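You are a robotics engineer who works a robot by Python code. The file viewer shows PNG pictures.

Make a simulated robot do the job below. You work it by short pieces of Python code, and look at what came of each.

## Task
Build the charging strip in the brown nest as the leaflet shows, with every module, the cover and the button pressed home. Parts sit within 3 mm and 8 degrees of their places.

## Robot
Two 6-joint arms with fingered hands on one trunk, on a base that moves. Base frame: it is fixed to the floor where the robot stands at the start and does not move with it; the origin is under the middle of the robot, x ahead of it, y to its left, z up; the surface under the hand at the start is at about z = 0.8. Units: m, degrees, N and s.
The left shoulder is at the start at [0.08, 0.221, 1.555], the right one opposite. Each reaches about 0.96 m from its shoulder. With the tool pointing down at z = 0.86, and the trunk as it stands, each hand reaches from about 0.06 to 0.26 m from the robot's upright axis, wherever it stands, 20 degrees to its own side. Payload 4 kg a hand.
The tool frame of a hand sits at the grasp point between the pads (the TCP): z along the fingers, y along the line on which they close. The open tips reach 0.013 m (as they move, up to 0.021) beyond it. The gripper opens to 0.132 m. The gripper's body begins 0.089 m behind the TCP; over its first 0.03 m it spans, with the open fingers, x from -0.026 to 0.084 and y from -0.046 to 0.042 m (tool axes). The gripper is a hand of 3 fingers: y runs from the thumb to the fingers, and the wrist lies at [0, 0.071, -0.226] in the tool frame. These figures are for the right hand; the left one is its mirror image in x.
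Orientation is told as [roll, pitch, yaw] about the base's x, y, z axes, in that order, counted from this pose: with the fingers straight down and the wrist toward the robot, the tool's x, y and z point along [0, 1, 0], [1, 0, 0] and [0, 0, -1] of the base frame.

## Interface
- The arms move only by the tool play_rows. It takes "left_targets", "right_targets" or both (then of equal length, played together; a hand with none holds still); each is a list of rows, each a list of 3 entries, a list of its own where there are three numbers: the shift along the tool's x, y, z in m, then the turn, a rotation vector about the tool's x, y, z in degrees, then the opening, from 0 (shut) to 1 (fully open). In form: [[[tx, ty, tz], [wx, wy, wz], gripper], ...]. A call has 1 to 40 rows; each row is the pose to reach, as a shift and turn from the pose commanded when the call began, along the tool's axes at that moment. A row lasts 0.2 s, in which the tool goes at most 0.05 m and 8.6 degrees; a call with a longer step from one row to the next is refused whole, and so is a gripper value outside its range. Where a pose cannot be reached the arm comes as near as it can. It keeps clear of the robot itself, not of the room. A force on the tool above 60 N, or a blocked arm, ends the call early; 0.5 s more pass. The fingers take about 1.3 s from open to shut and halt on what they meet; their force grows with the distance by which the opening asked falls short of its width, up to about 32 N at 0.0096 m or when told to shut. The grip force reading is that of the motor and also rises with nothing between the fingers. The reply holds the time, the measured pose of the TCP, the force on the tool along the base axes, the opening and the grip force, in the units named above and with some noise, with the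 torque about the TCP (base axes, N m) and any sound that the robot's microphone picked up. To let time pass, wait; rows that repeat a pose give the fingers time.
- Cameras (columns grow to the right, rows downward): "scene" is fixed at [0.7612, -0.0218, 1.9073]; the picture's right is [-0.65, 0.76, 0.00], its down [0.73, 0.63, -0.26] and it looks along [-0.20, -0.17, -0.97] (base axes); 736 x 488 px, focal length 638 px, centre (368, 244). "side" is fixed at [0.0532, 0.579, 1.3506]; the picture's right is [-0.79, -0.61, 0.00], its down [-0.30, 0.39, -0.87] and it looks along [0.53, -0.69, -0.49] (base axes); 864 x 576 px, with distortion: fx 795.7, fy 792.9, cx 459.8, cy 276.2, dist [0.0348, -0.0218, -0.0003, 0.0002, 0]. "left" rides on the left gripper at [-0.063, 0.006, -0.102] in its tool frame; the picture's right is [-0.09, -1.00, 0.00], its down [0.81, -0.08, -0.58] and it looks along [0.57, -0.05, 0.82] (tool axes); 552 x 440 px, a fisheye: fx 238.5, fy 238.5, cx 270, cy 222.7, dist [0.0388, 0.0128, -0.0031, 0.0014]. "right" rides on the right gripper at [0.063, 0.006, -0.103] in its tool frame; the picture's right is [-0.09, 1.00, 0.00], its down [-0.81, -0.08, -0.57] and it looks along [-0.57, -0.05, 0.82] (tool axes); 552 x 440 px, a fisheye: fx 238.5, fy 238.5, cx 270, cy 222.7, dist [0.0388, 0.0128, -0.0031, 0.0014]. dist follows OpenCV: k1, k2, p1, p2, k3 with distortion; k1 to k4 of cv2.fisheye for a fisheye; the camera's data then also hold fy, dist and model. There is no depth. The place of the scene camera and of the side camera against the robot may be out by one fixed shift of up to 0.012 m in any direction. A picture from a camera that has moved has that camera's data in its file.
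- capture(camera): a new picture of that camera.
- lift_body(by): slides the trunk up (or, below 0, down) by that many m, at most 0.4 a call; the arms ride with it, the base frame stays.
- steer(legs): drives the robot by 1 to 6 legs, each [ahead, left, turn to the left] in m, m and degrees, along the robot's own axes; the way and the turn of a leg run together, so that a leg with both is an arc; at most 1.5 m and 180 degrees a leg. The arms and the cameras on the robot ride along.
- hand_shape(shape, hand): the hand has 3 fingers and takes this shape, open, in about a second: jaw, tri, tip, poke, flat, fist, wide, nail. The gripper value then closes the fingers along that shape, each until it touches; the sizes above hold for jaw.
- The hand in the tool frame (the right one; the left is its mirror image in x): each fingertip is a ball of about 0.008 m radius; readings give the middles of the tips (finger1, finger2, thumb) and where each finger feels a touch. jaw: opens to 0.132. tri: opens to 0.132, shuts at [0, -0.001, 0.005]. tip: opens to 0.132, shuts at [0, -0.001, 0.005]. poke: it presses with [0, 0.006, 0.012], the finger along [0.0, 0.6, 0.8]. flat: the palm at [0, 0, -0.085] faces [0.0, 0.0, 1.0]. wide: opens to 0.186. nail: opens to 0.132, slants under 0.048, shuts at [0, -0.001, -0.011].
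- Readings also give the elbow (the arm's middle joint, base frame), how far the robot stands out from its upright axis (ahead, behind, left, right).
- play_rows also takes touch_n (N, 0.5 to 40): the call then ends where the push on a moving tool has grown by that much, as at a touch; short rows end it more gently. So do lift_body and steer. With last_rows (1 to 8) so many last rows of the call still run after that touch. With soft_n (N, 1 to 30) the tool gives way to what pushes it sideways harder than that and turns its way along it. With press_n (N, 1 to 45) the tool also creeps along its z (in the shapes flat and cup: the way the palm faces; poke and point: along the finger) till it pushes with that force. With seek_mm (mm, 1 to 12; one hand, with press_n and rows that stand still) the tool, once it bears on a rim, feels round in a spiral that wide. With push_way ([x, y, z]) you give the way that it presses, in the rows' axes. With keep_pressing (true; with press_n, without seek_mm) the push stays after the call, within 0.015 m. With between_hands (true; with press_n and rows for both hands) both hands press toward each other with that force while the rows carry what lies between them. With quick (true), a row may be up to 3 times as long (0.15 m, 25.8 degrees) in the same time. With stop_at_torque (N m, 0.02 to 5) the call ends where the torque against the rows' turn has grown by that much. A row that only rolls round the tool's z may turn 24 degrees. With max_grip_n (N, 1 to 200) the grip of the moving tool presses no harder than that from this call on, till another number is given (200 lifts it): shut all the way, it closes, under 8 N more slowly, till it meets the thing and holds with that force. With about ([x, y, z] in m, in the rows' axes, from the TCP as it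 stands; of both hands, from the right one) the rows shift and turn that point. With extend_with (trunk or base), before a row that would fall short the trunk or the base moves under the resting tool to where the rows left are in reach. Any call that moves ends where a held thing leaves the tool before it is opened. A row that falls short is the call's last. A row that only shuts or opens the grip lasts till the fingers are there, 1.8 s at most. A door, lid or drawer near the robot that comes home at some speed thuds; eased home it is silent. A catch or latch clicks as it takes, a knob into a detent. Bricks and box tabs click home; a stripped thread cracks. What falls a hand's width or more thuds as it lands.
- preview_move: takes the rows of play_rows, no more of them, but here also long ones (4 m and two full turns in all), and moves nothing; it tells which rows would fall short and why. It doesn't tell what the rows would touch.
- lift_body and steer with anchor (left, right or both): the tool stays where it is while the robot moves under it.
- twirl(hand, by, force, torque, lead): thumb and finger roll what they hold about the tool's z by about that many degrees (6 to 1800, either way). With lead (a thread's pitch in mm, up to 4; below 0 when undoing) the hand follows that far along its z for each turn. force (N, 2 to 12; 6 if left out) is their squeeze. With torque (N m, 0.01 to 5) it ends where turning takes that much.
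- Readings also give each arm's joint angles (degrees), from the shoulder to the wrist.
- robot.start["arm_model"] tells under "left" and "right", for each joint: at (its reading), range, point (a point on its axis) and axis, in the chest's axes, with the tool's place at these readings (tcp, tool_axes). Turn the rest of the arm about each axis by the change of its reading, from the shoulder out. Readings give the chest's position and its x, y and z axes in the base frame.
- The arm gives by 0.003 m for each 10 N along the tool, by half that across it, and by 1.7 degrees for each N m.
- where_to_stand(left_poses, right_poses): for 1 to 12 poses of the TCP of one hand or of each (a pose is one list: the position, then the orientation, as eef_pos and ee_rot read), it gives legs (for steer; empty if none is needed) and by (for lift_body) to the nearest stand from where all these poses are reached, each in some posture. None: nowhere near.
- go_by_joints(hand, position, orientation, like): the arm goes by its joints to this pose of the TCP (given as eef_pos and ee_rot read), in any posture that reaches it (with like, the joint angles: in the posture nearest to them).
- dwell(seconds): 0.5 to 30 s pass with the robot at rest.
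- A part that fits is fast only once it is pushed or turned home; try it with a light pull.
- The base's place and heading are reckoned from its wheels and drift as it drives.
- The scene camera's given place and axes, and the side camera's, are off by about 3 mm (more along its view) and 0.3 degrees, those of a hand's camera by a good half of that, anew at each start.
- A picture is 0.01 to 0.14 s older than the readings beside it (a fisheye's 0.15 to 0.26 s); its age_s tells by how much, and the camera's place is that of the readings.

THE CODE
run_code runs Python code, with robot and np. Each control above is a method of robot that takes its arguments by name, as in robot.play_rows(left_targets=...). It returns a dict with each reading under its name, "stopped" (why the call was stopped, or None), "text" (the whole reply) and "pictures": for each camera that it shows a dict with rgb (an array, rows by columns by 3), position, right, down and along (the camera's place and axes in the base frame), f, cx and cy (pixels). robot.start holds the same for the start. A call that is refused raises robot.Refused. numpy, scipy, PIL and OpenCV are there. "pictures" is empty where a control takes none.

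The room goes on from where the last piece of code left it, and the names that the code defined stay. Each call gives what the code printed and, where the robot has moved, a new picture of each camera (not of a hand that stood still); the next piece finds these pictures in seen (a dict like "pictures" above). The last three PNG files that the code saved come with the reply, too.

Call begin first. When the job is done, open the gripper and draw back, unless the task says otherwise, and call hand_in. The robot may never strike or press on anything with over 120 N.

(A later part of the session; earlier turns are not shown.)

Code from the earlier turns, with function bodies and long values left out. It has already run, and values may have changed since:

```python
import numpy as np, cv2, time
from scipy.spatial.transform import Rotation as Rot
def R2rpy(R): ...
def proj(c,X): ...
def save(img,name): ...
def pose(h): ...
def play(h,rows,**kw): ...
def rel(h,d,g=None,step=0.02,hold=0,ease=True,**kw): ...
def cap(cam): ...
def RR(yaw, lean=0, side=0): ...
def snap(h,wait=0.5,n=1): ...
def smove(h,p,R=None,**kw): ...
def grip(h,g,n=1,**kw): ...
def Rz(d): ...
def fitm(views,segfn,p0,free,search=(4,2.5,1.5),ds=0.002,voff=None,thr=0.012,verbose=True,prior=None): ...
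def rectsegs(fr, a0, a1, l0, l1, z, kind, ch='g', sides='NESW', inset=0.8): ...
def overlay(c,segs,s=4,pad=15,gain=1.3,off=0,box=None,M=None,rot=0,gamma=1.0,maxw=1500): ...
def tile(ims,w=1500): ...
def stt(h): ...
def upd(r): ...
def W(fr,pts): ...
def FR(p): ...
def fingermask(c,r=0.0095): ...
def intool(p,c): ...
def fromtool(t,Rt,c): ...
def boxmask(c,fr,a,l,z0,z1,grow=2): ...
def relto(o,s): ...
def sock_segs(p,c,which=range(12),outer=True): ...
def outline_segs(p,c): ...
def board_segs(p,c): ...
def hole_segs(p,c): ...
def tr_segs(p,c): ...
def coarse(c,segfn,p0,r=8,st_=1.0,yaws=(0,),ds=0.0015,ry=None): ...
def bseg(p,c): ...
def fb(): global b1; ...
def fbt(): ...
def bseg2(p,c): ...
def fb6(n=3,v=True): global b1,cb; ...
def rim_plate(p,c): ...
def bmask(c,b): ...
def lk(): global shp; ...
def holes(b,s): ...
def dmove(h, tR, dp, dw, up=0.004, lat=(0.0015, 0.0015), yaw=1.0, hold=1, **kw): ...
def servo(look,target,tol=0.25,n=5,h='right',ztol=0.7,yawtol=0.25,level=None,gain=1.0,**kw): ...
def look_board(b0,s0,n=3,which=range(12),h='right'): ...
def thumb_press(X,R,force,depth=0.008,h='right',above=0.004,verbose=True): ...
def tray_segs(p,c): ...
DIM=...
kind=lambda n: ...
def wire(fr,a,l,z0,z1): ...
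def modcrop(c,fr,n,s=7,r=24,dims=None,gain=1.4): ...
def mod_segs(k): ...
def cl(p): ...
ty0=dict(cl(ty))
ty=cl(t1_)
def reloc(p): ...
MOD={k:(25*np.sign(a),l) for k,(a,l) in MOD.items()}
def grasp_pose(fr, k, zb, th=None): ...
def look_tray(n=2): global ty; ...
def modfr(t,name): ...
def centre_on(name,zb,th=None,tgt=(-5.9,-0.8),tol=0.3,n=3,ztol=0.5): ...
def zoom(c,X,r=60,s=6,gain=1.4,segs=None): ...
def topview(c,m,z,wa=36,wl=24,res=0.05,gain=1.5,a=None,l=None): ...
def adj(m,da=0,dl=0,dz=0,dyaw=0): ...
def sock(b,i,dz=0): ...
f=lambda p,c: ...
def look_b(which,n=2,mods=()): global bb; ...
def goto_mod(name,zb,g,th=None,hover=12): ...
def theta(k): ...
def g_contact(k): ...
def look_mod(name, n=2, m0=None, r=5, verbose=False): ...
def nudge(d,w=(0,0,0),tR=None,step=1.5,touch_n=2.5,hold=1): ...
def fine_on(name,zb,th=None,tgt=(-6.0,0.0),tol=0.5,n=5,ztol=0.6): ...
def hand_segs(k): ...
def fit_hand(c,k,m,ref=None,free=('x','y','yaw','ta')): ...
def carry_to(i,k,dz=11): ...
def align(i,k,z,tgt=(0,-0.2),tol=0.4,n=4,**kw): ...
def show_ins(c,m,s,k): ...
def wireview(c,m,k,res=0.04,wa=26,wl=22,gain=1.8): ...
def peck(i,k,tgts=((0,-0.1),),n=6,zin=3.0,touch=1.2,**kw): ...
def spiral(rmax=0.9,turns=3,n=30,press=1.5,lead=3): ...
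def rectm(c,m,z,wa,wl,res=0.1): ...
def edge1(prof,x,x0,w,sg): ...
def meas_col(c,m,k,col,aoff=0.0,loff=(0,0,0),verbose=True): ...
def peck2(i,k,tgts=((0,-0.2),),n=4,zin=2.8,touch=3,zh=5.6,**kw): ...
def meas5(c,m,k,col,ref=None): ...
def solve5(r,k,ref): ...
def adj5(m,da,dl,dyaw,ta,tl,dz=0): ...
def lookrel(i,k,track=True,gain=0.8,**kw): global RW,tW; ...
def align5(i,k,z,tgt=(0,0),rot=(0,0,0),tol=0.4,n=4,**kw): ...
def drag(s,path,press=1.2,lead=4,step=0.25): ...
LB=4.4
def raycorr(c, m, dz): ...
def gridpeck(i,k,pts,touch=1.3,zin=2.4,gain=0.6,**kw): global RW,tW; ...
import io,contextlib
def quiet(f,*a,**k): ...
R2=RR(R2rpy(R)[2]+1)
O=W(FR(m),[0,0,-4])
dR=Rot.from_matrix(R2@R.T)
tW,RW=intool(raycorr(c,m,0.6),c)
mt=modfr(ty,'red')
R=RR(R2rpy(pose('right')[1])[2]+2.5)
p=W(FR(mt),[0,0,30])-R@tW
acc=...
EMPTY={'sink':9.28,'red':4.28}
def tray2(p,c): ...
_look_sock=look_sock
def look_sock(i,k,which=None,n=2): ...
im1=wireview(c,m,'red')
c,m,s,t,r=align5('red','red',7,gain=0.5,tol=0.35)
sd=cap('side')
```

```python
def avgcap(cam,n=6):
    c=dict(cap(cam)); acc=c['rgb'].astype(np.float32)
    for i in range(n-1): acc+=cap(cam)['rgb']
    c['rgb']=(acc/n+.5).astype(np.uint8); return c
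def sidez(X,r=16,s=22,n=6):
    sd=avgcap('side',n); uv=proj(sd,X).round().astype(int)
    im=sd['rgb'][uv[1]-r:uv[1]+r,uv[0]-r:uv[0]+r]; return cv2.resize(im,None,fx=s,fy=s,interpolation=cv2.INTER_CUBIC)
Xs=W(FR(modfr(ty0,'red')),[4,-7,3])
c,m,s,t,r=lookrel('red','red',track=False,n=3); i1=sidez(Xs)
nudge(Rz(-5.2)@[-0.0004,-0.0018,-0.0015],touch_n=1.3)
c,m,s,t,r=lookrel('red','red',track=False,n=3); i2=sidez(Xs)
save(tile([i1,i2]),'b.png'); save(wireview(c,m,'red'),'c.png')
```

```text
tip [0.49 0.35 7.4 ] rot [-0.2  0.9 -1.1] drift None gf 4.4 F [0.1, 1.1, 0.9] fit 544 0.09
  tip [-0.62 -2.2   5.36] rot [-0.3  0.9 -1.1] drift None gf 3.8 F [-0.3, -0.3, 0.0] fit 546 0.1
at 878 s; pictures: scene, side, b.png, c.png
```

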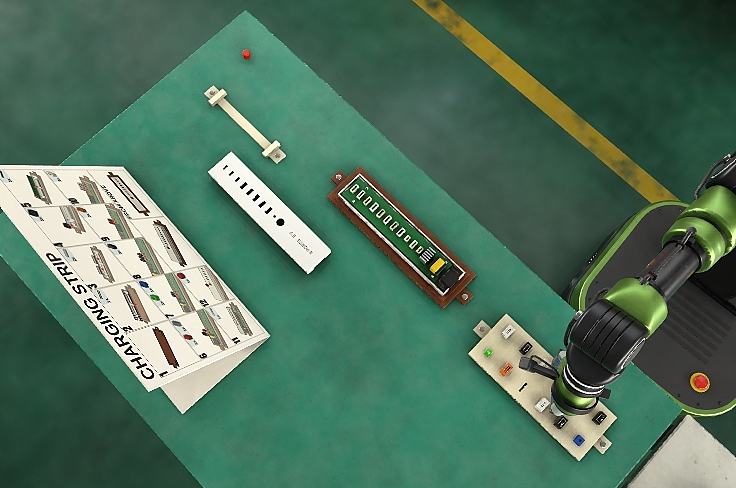

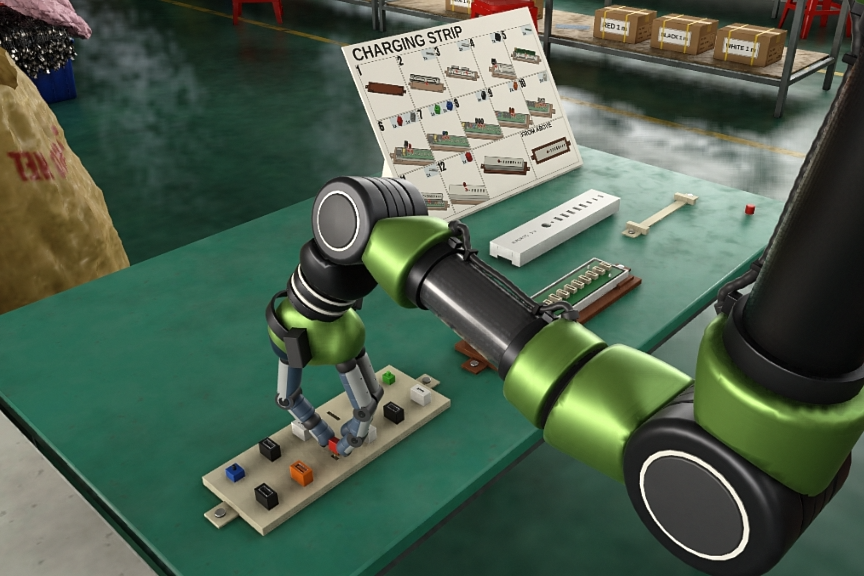

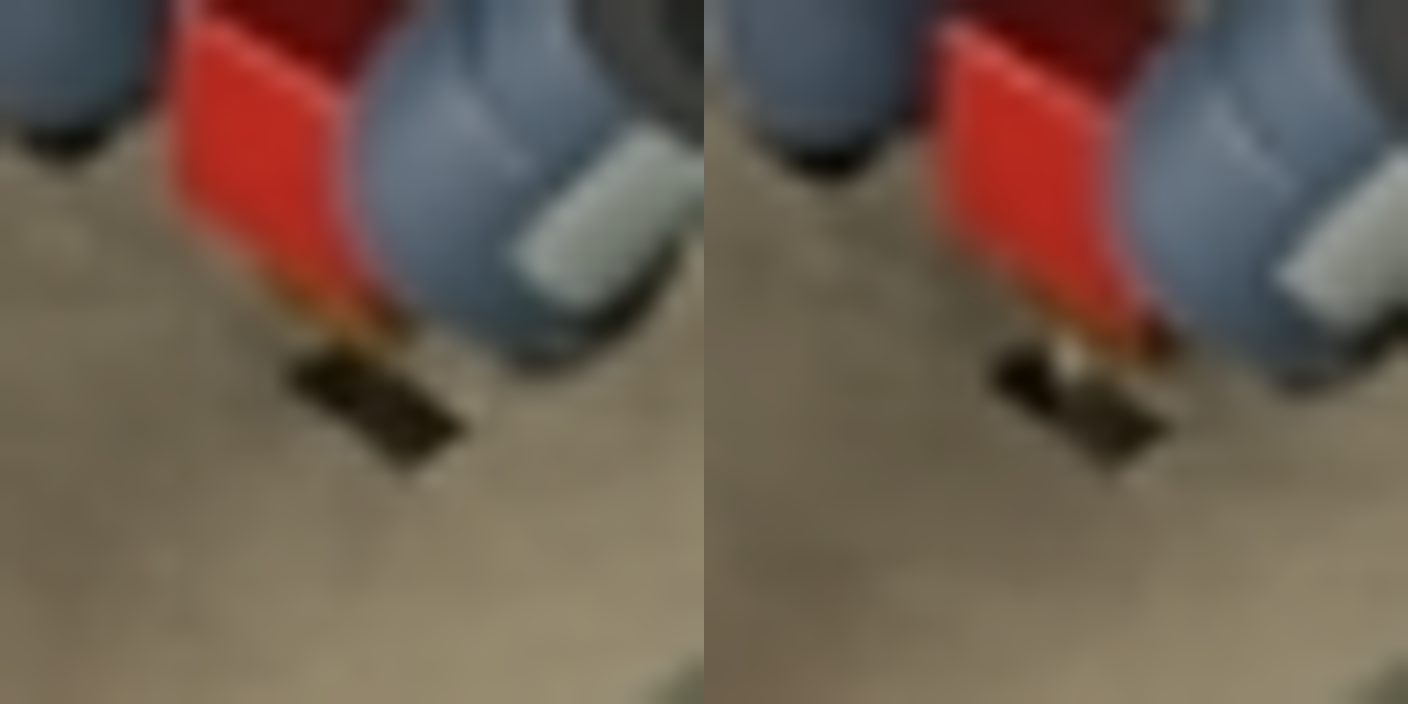

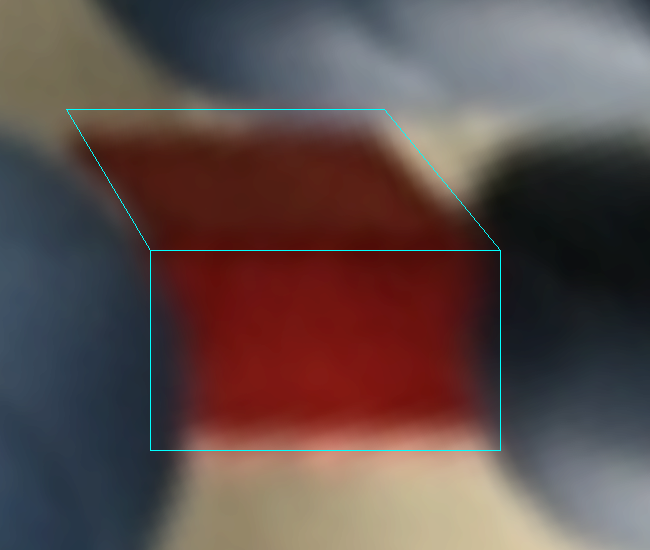

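```python
sd=cap('side'); fr=FR(modfr(ty0,'red'))
J=np.array([(proj(sd,W(fr,e))-proj(sd,W(fr,[0,0,0])))*22 for e in np.eye(3)]).T; print(J)
print('pred move',J@[-1.11,-2.55,-2.04])
for d,zz in (((-42,-104),7.4),((24,-94),5.36)):
    for Lb in (4,4.5,5,5.5):
        x=np.linalg.solve(J[:,:2],np.array(d)-J[:,2]*(zz-Lb))-[0.78,-0.66]; print(zz,Lb,x.round(2))
```

```text
[[-14.5687 -17.5662  -1.7432]
 [-10.4776  11.6383 -17.0787]]
pred move [64.5212 16.793 ]
7.4 4 [ 2.69 -0.16]
7.4 4.5 [ 3.14 -0.49]
7.4 5 [ 3.59 -0.82]
7.4 5.5 [ 4.05 -1.14]
5.36 4 [ 1.87 -3.04]
5.36 4.5 [ 2.32 -3.36]
5.36 5 [ 2.77 -3.69]
5.36 5.5 [ 3.23 -4.02]
at 878 s; pictures: none, as the robot has not moved
```

```python
tW,RW=intool(raycorr(c,m,1.6),c)
c,m,s,t,r=lookrel('red','red',track=False,n=3)
rel('right',[0,0,-0.004],step=0.0004,ease=False,touch_n=1.2)
c,m,s,t,r=lookrel('red','red',track=False,n=3)
sd=avgcap('side',8)
# side camera against the slot itself: find the offset that puts the model slot on the seen one
def side_offset(sd,t):
    p=dict(cl(t)); f=lambda p,c:[sg for sg in tray2(p,c)[-8:-4]]+tray_segs(p,c)
    p=coarse(sd,f,{**p,'x':ty0['x']+4,'y':ty0['y']-7,'yaw':ty0['yaw']},r=4); return fitm([sd],f,p,['x','y','yaw'],search=(2,1.5,1),ds=0.001)
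ts=side_offset(sd,s['t'])
def to_side(m,t,ts):
    tt,rr=relto(m,t); o=W(FR(ts),tt)*1000; return dict(x=o[0],y=o[1],z=o[2],yaw=ts['yaw']+rr[2],ta=rr[0],tl=rr[1])
ms=to_side(m,s['t'],ts)
def boxwire(fr,a,l,z0,z1): return wire(fr,a,l,z0,z1)+[(W(fr,[x,y,z0]),W(fr,[x,y,z1]),0,'g') for x,y in((a,l),(-a,l),(-a,-l))]
segs=boxwire(FR(ms),7,4,0,11)+rectsegs(FR(ms),-3.5,3.5,-1,1,-5.5,None,inset=0)+tray2(ts,sd)[-4:]
save(tile([zoom(sd,W(FR(ms),[0,0,2]),r=18,s=20,segs=segs,gain=1.0),zoom(sd,W(FR(ms),[0,0,2]),r=18,s=20,gain=1.0)]),'b.png')
```

```text
tip [ 0.05 -3.06  7.04] rot [-0.3  0.9 -1.1] drift None gf 4.2 F [0.2, 0.3, 0.4] fit 545 0.09
STOPPED: stopped in row 10 (right hand): the force on the tool changed by as much as was asked; the commanded pose now lies on the row's line, as far along as the tool got
  tip [ 0.36 -2.53  4.86] rot [-0.2  0.8 -1.1] drift None gf 4.0 F [0.0, -0.3, 1.1] fit 543 0.07
{'x': 540.76, 'y': 159.67, 'yaw': -4.18} n [278] med 0.06
at 881 s; pictures: scene, side, b.png
```

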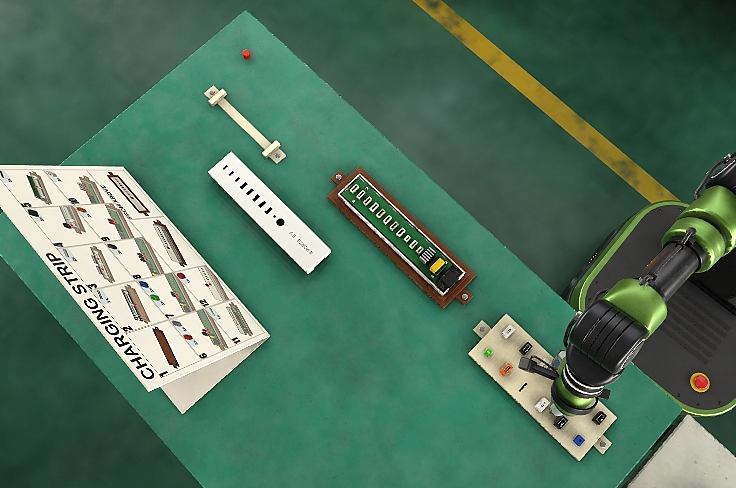

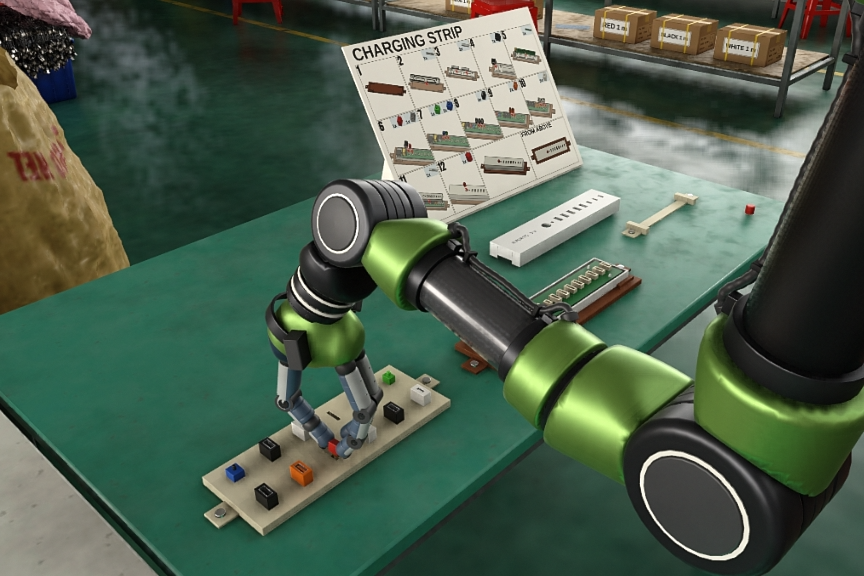

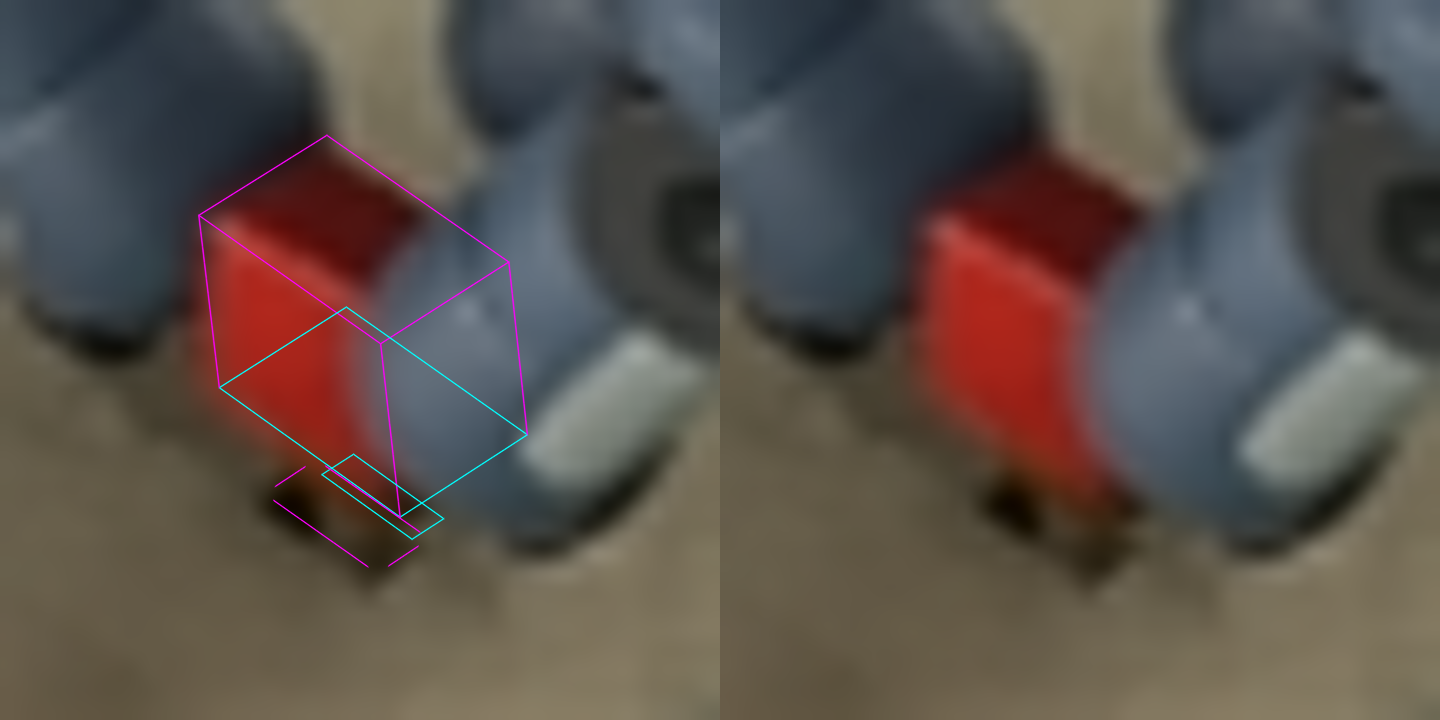

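```python
LB=5.0
rel('right',[0,0,0.003],step=0.001,hold=1)
c,m,s,t,r=lookrel('red','red',track=False,n=3)
p,R=pose('right'); R2=RR(R2rpy(R)[2]-2); O=W(FR(m),[0,0,0]); dR=Rot.from_matrix(R2@R.T)
nudge(dR.apply(p-O)-(p-O),dR.as_rotvec(degrees=True),touch_n=None)
c,m,s,t,r=lookrel('red','red',track=False,n=3)
# keep the top where it is seen, and take the module as upright in roll
top_=W(FR(m),[0,0,11])*1000; m3={**m,'tl':0,'yaw':m['yaw']+4.5}; o=W(FR(m3),[0,0,11])*1000
m3={**m3,'x':m3['x']+top_[0]-o[0],'y':m3['y']+top_[1]-o[1],'z':m3['z']+top_[2]-o[2]}
print(relto(m3,s))
def sideov(m,t,k='red',r=18,s=20):
    sd=avgcap('side',8); ms=to_side(m,t,ts); a,l,h=DIM[k]
    segs=boxwire(FR(ms),a,l,0,h)+rectsegs(FR(ms),-3.5,3.5,-1,1,-5,None,inset=0)
    return zoom(sd,W(FR(ms),[0,0,2]),r=r,s=s,segs=segs,gain=1.0)
save(tile([sideov(m,s['t']),sideov(m3,s['t'])]),'b.png'); save(tile([wireview(c,m,'red'),wireview(c,m3,'red')]),'c.png')
```

```text
tip [ 0.19 -2.56  7.18] rot [-0.3  0.8 -1.1] drift None gf 3.3 F [0.3, -0.2, 0.3] fit 542 0.11
  tip [ 0.68 -2.5   7.46] rot [ 0.  -6.2 -2.7] drift None gf 4.0 F [0.5, 0.4, -0.8] fit 553 0.1
(array([-0.9777, -2.4202,  7.3901]), array([0.0428, 0.    , 1.7939]))
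at 885 s; pictures: scene, right, side, b.png, c.png
```

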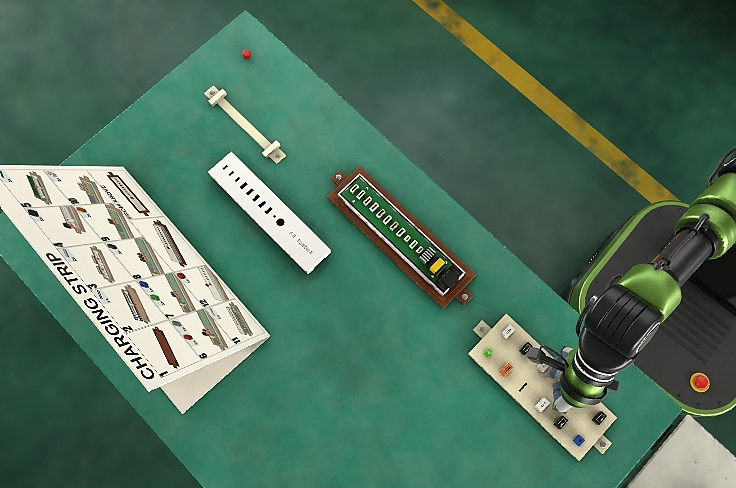

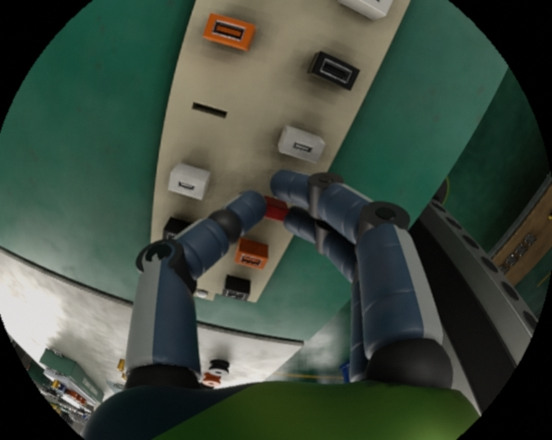

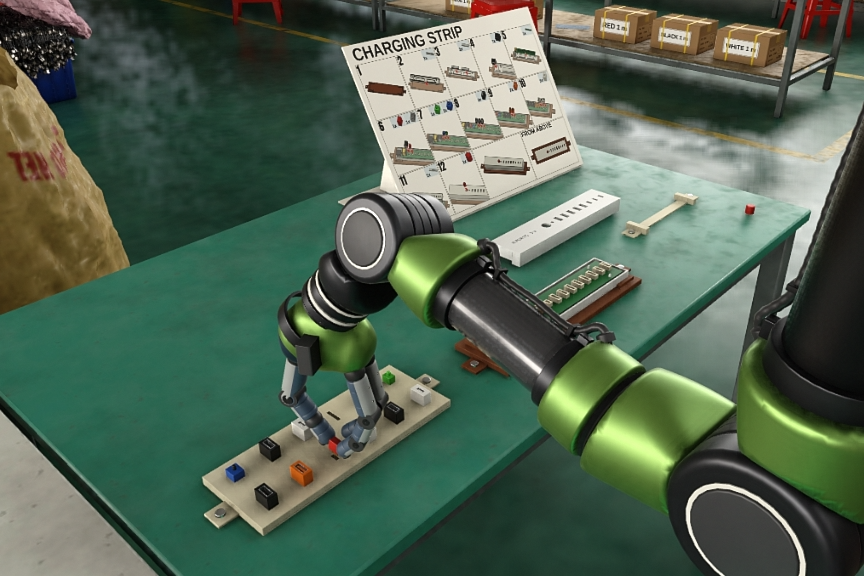

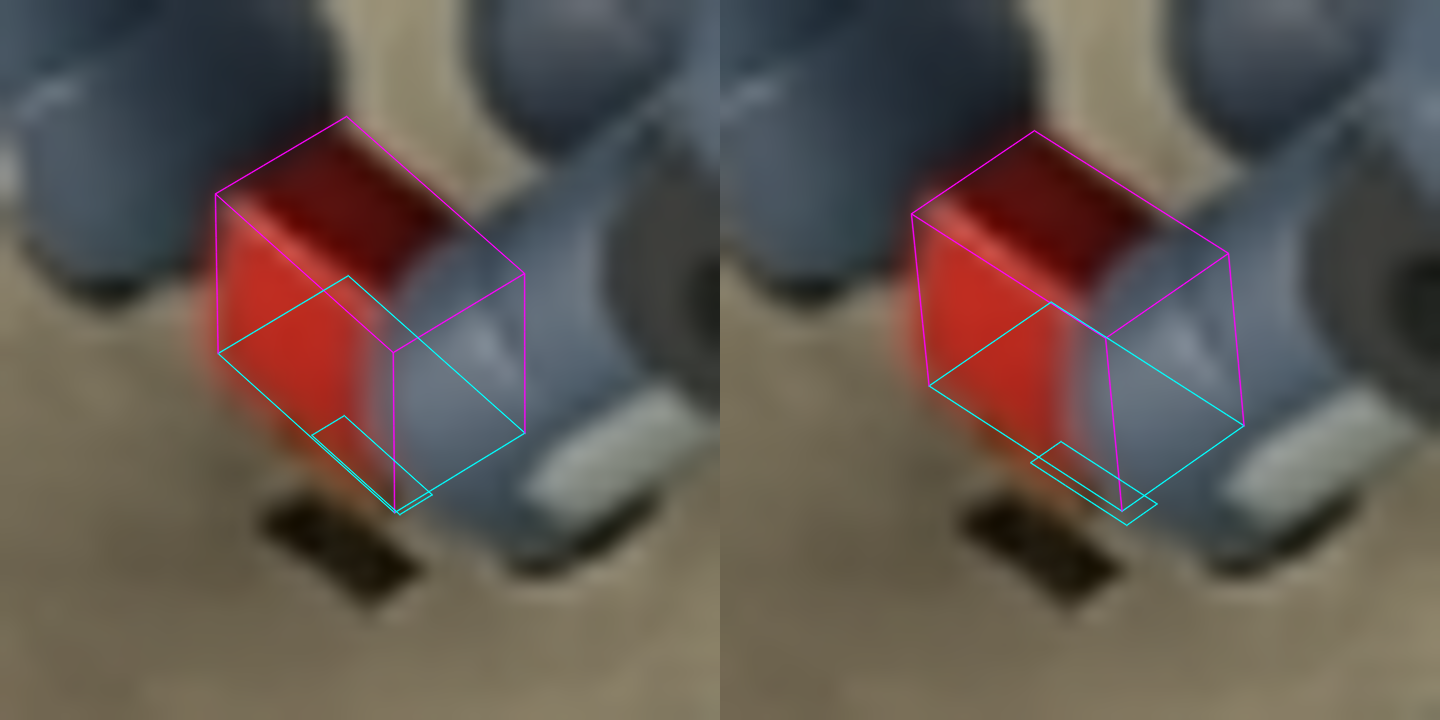

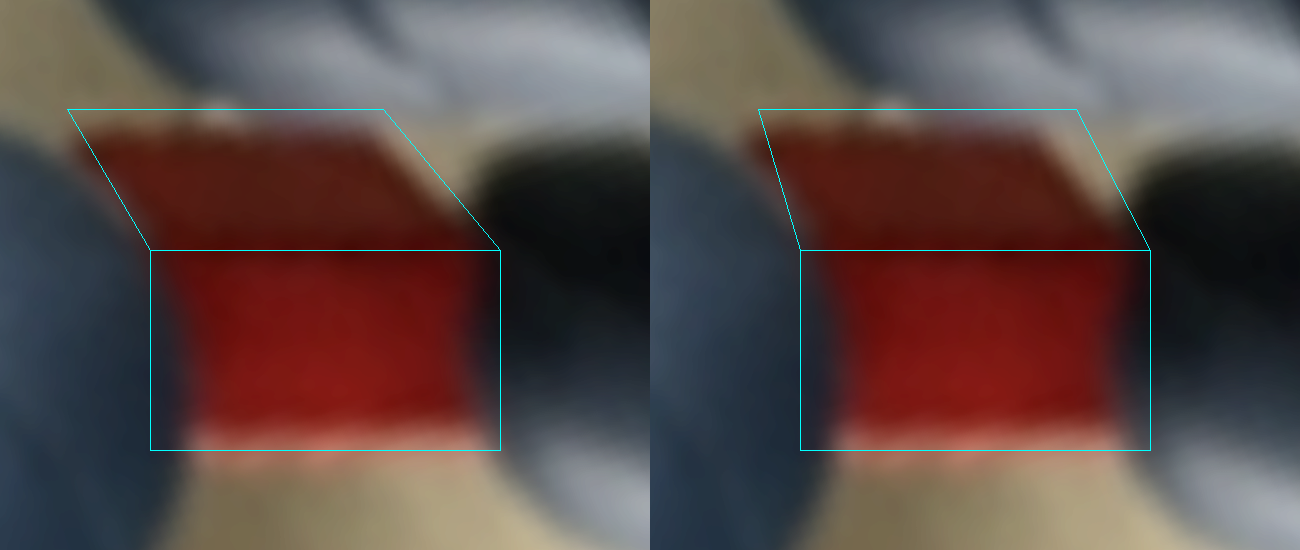

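```python
m4=adj5(m,0,0.45,1.5,3.5,0); tW,RW=intool(m4,c)
c,m,s,t,r=align5('red','red',7,track=False,tol=0.4)
ok,(c,m,s,t,r),log=quiet(gridpeck,'red','red',[(0,0),(0,-0.7),(0,0.7),(-0.7,0),(0.7,0)],track=False,zin=3)
save(sideov(m,s['t']),'b.png'); save(wireview(c,m,'red'),'c.png'); stt('right')
```

```text
tip [ 0.6  -1.82  7.47] rot [ 3.4 -6.2 -1.2] drift None gf 4.7 F [-1.0, 0.3, 0.1] fit 551 0.1
  tip [ 0.18 -0.26  8.4 ] rot [-0.  -0.1 -1.1] drift None gf 4.0 F [-0.1, 0.0, 0.6] fit 542 0.04
  tip [-0.28  0.64  5.9 ] rot [-0.  -0.2 -1. ] drift None gf 4.1 F [0.0, 0.0, -1.8] fit 537 0.07
  tip [-0.08 -0.72  7.49] rot [-0.  -0.2 -1.1] drift None gf 4.0 F [-0.1, -0.1, -0.1] fit 539 0.05
  tip [0.78 0.21 7.06] rot [-0.  -0.2 -1. ] drift None gf 4.2 F [-0.6, 0.1, -0.3] fit 536 0.06
  tip [0.8  0.19 7.07] rot [-0.  -0.2 -1. ] drift None gf 4.2 F [0.0, 0.1, 0.1] fit 537 0.07
  tip [-0.62 -0.25  0.55] rot [-0.1 -0.2 -1. ] drift None gf 3.6 F [0.9, -0.8, 0.6] fit 528 0.08
IN at aim (0, 0)
right p [0.5144 0.1892 0.825 ] r [0.4, -7.1, -159.4] F [0.9, -0.8, 0.6] M [-0.02, -0.01, 0.0] op 0.0057 gf 3.6 
   tips [[0.0121, 0.0076, 0.0042], [-0.0122, 0.0133, 0.0054], [-0.0004, -0.0119, 0.0029]] touch None cz 1.3899 {}
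at 895 s; pictures: scene, right, side, b.png, c.png
```

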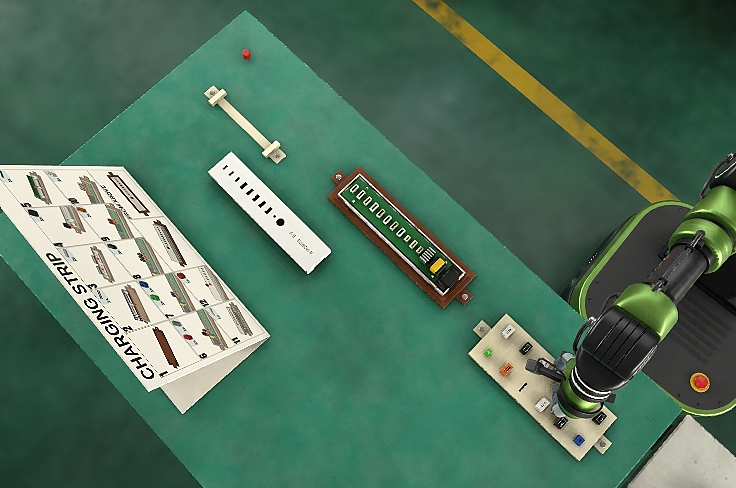

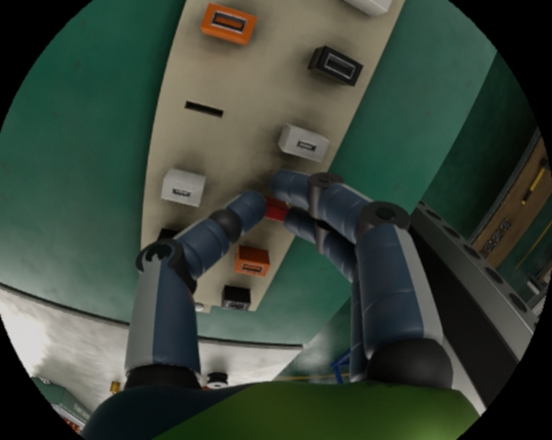

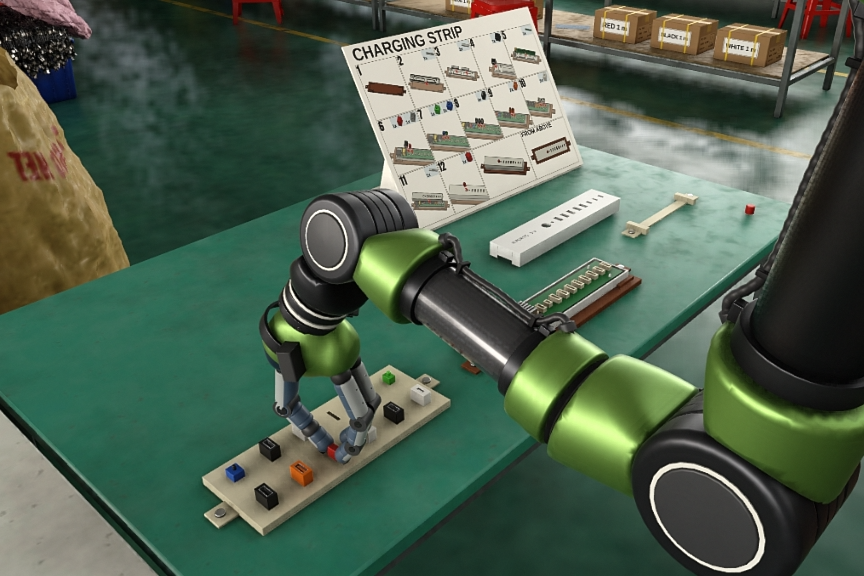

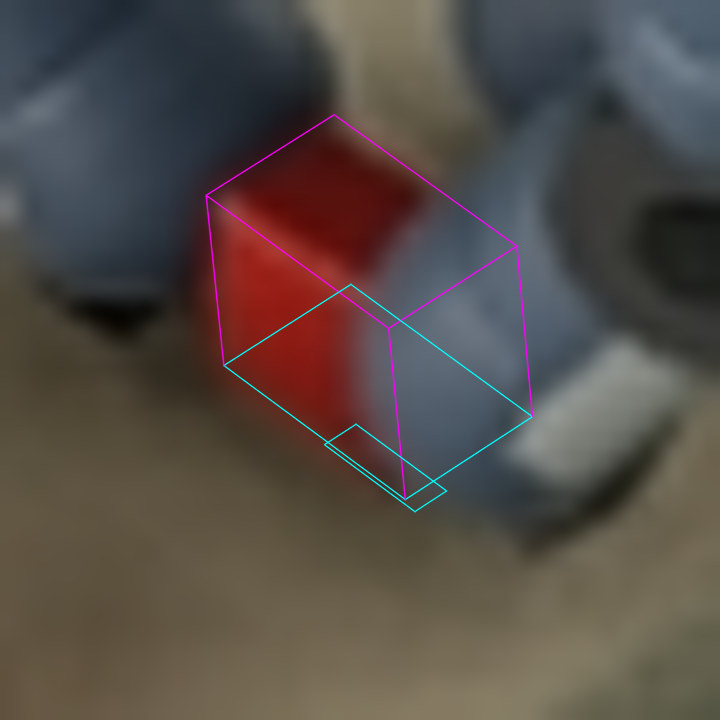

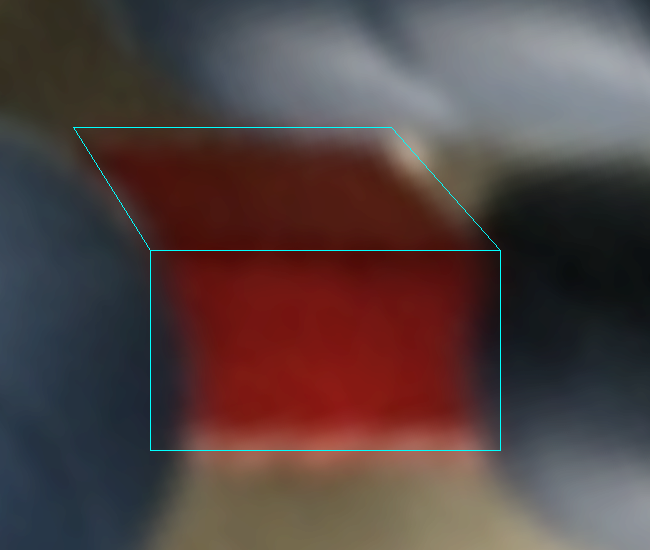

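```python
rel('right',[0,0,-0.002],step=0.0004,ease=False,touch_n=2); stt('right')
c0,m0,s0,t0,r0=lookrel('red','red',track=False,n=3); w0=wireview(c0,m0,'red')
grip('right',0.08,n=2); grip('right',0.17,n=2)
del EMPTY['red']
def look_mod(name,n=2,r=2.1,verbose=False):
    k=kind(name); c=fingermask(snap('right',n=n),r=0.0085)
    t=coarse(c,tray2,ty,r=3); t=fitm([c],tray2,t,['x','y','yaw','z'],search=(2,1.5,1),ds=0.0007,verbose=False)
    m=modfr(t,name); f=mod_segs(k)
    m=coarse(c,f,m,r=r,st_=0.7,ds=0.0007); m=fitm([c],f,m,['x','y'],search=(2,1.5,1),ds=0.0005,verbose=verbose)
    return c,t,m
c,t,m=look_mod('red',3); print(relto(m,t)); mh=fromtool(tW,RW,c); print('model vs seen',relto(mh,m))
save(tile([w0,wireview(c,mh,'red'),wireview(c,m,'red'),wireview(c,modfr(t,'red'),'red')]),'c.png')
```

```text
STOPPED: stopped in row 5 (right hand): the force on the tool changed by as much as was asked; the commanded pose now lies on the row's line, as far along as the tool got
right p [0.5147 0.1893 0.8247] r [0.4, -7.1, -159.5] F [0.3, 0.0, 1.7] M [0.01, 0.04, 0.0] op 0.0058 gf 4.2 
   tips [[0.0121, 0.0076, 0.0042], [-0.0122, 0.0133, 0.0054], [0.0001, -0.0112, 0.0037]] touch [None, [-0.0096, 0.0081, 0.0044], [-0.003, -0.0069, 0.0072]] cz 1.3899 {}
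  tip [-0.33 -0.01  0.33] rot [-0.1 -0.1 -1. ] drift None gf 4.1 F [0.6, -0.2, 1.5] fit 533 0.09
(array([-25.5207,  20.2183,   0.    ]), array([0., 0., 0.]))
model vs seen (array([0.9808, 0.4486, 1.9916]), array([ 0.0998, -0.3336, -1.0465]))
at 900 s; pictures: scene, right, side, c.png
```

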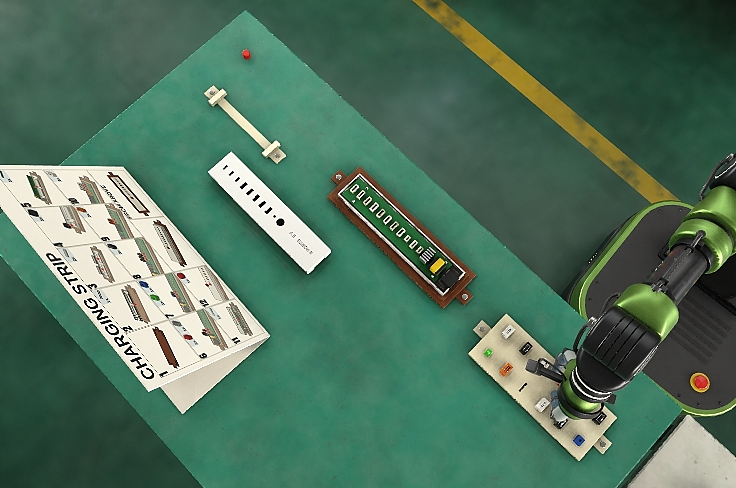

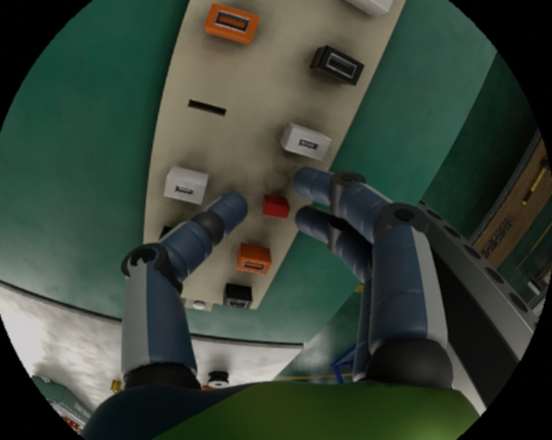

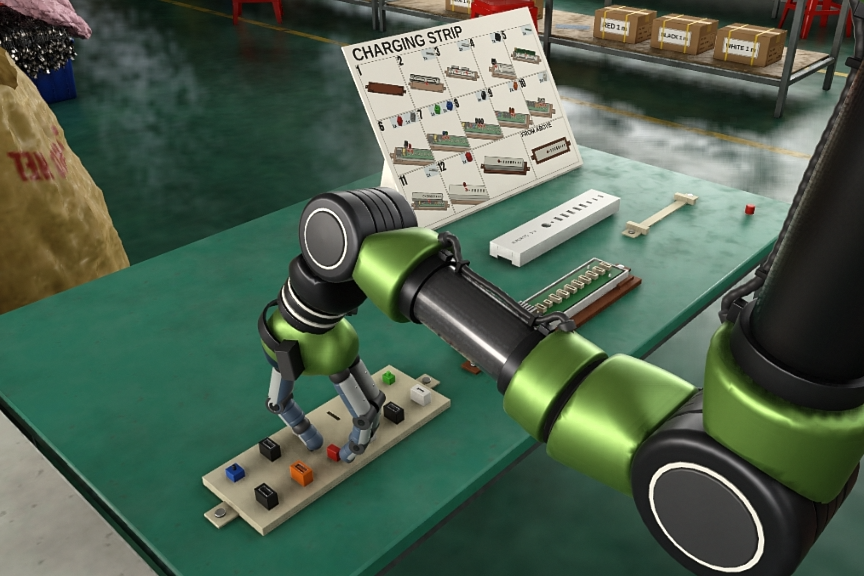

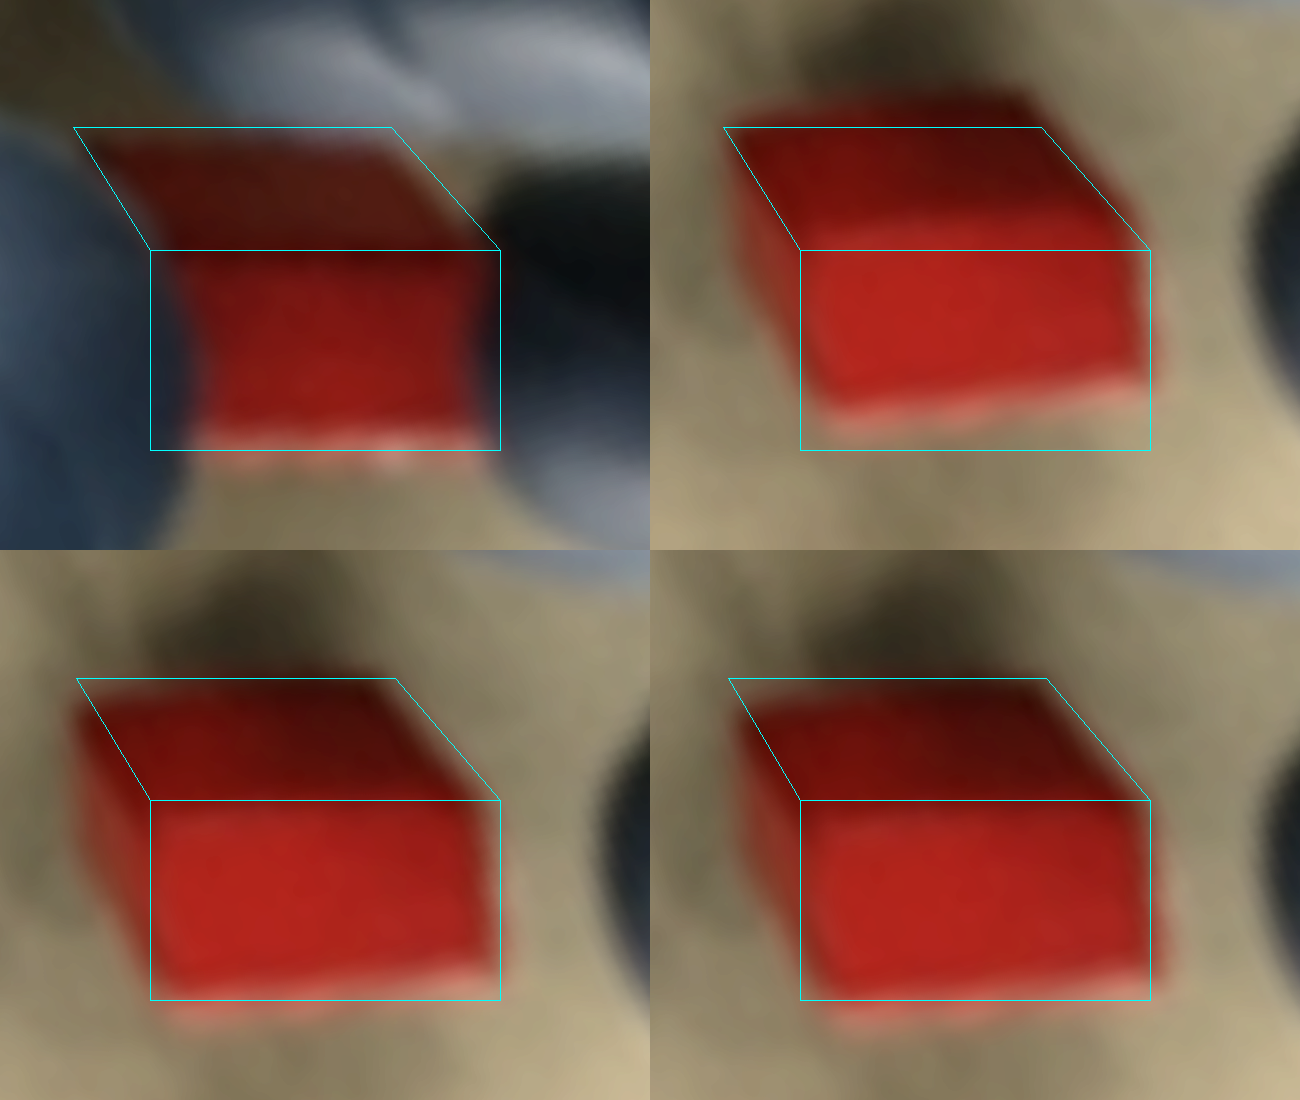

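```python
def look_mod(name,n=2,r=2.1,verbose=False):
    k=kind(name); c=fingermask(snap('right',n=n),r=0.0085)
    t=coarse(c,tray2,ty,r=3); t=fitm([c],tray2,t,['x','y','yaw','z'],search=(2,1.5,1),ds=0.0007,verbose=False)
    m=modfr(t,name); f=mod_segs(k)
    m=coarse(c,f,m,r=r,st_=0.7,ds=0.0007,yaws=(-4,0,4)); m=fitm([c],f,m,['x','y','yaw'],search=(2,1.5,1),ds=0.0005,verbose=verbose)
    return c,t,m
rel('right',[0,0,0.006],step=0.002)
c,t,m=look_mod('red',3); print(relto(m,t))
p,R=grasp_pose(FR(m),'red',13); smove('right',p,R,step=0.003,astep=3,hold=1)
c,t,m=fine_on('red',10.0,tgt=(-6.2,0.7),tol=0.45,ztol=0.5)
c_pre,m_pre=c,m
grip('right',0.0,max_grip_n=6); upd(robot.dwell(seconds=1.0)); stt('right')
c_g=fingermask(snap('right',n=3)); tW,RW=intool(m_pre,c_pre); m_g=fromtool(tW,RW,c_g); print(tW*1000)
rel('right',[0,0,0.008],step=0.001,ease=False,hold=1); stt('right')
EMPTY['red']=4.28
c,m,s,t,r=lookrel('red','red',track=False,n=4)
save(tile([wireview(c_pre,m_pre,'red'),wireview(c_g,m_g,'red'),wireview(c,m,'red'),sideov(m,s['t'],r=16,s=17)]),'c.png')
```

```text
(array([-25.5807,  20.147 ,   0.    ]), array([0.    , 0.    , 4.6369]))
  in tool [-6.46  0.32 17.4 ] dyaw -0.08 tp [0.5129 0.1888 0.8278] in tray [-25.7  20.1   0. ] 100 0.44
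  in tool [-5.44  0.19 14.55] dyaw -0.31 tp [0.5131 0.1909 0.8251] in tray [-25.5  20.1   0. ] 95 0.55
  in tool [-6.44  0.73 14.19] dyaw -0.76 tp [0.5129 0.1908 0.823 ] in tray [-25.5  20.2   0. ] 94 0.52
right p [0.5129 0.1909 0.8232] r [-0.1, 0.0, -155.1] F [0.12, 0.05, 0.66] M [0.02, 0.02, -0.01] op 0.004 gf 6.1 
   tips [[0.0115, 0.0041, 0.0039], [-0.0114, 0.0129, 0.0058], [-0.0002, -0.0115, 0.0041]] touch [None, [-0.0094, 0.0087, 0.0056], [-0.003, -0.0048, 0.0038]] cz 1.3899 {}
[-6.4418  0.7336 14.1937]
right p [0.5131 0.1904 0.832 ] r [-0.1, 0.0, -155.1] F [-1.0, -0.7, 0.5] M [0.0, 0.03, -0.02] op 0.0043 gf 6.1 
   tips [[0.0115, 0.0041, 0.0039], [-0.0121, 0.0117, 0.0066], [-0.0002, -0.0115, 0.0041]] touch [None, [-0.0094, 0.0074, 0.0061], [-0.0026, -0.005, 0.0036]] cz 1.3899 {}
  tip [-1.16 -0.12  7.97] rot [ 0.1 -0.   3.9] drift None gf 6.6 F [0.2, 0.0, 0.0] fit 573 0.06
at 913 s; pictures: scene, right, side, c.png
```

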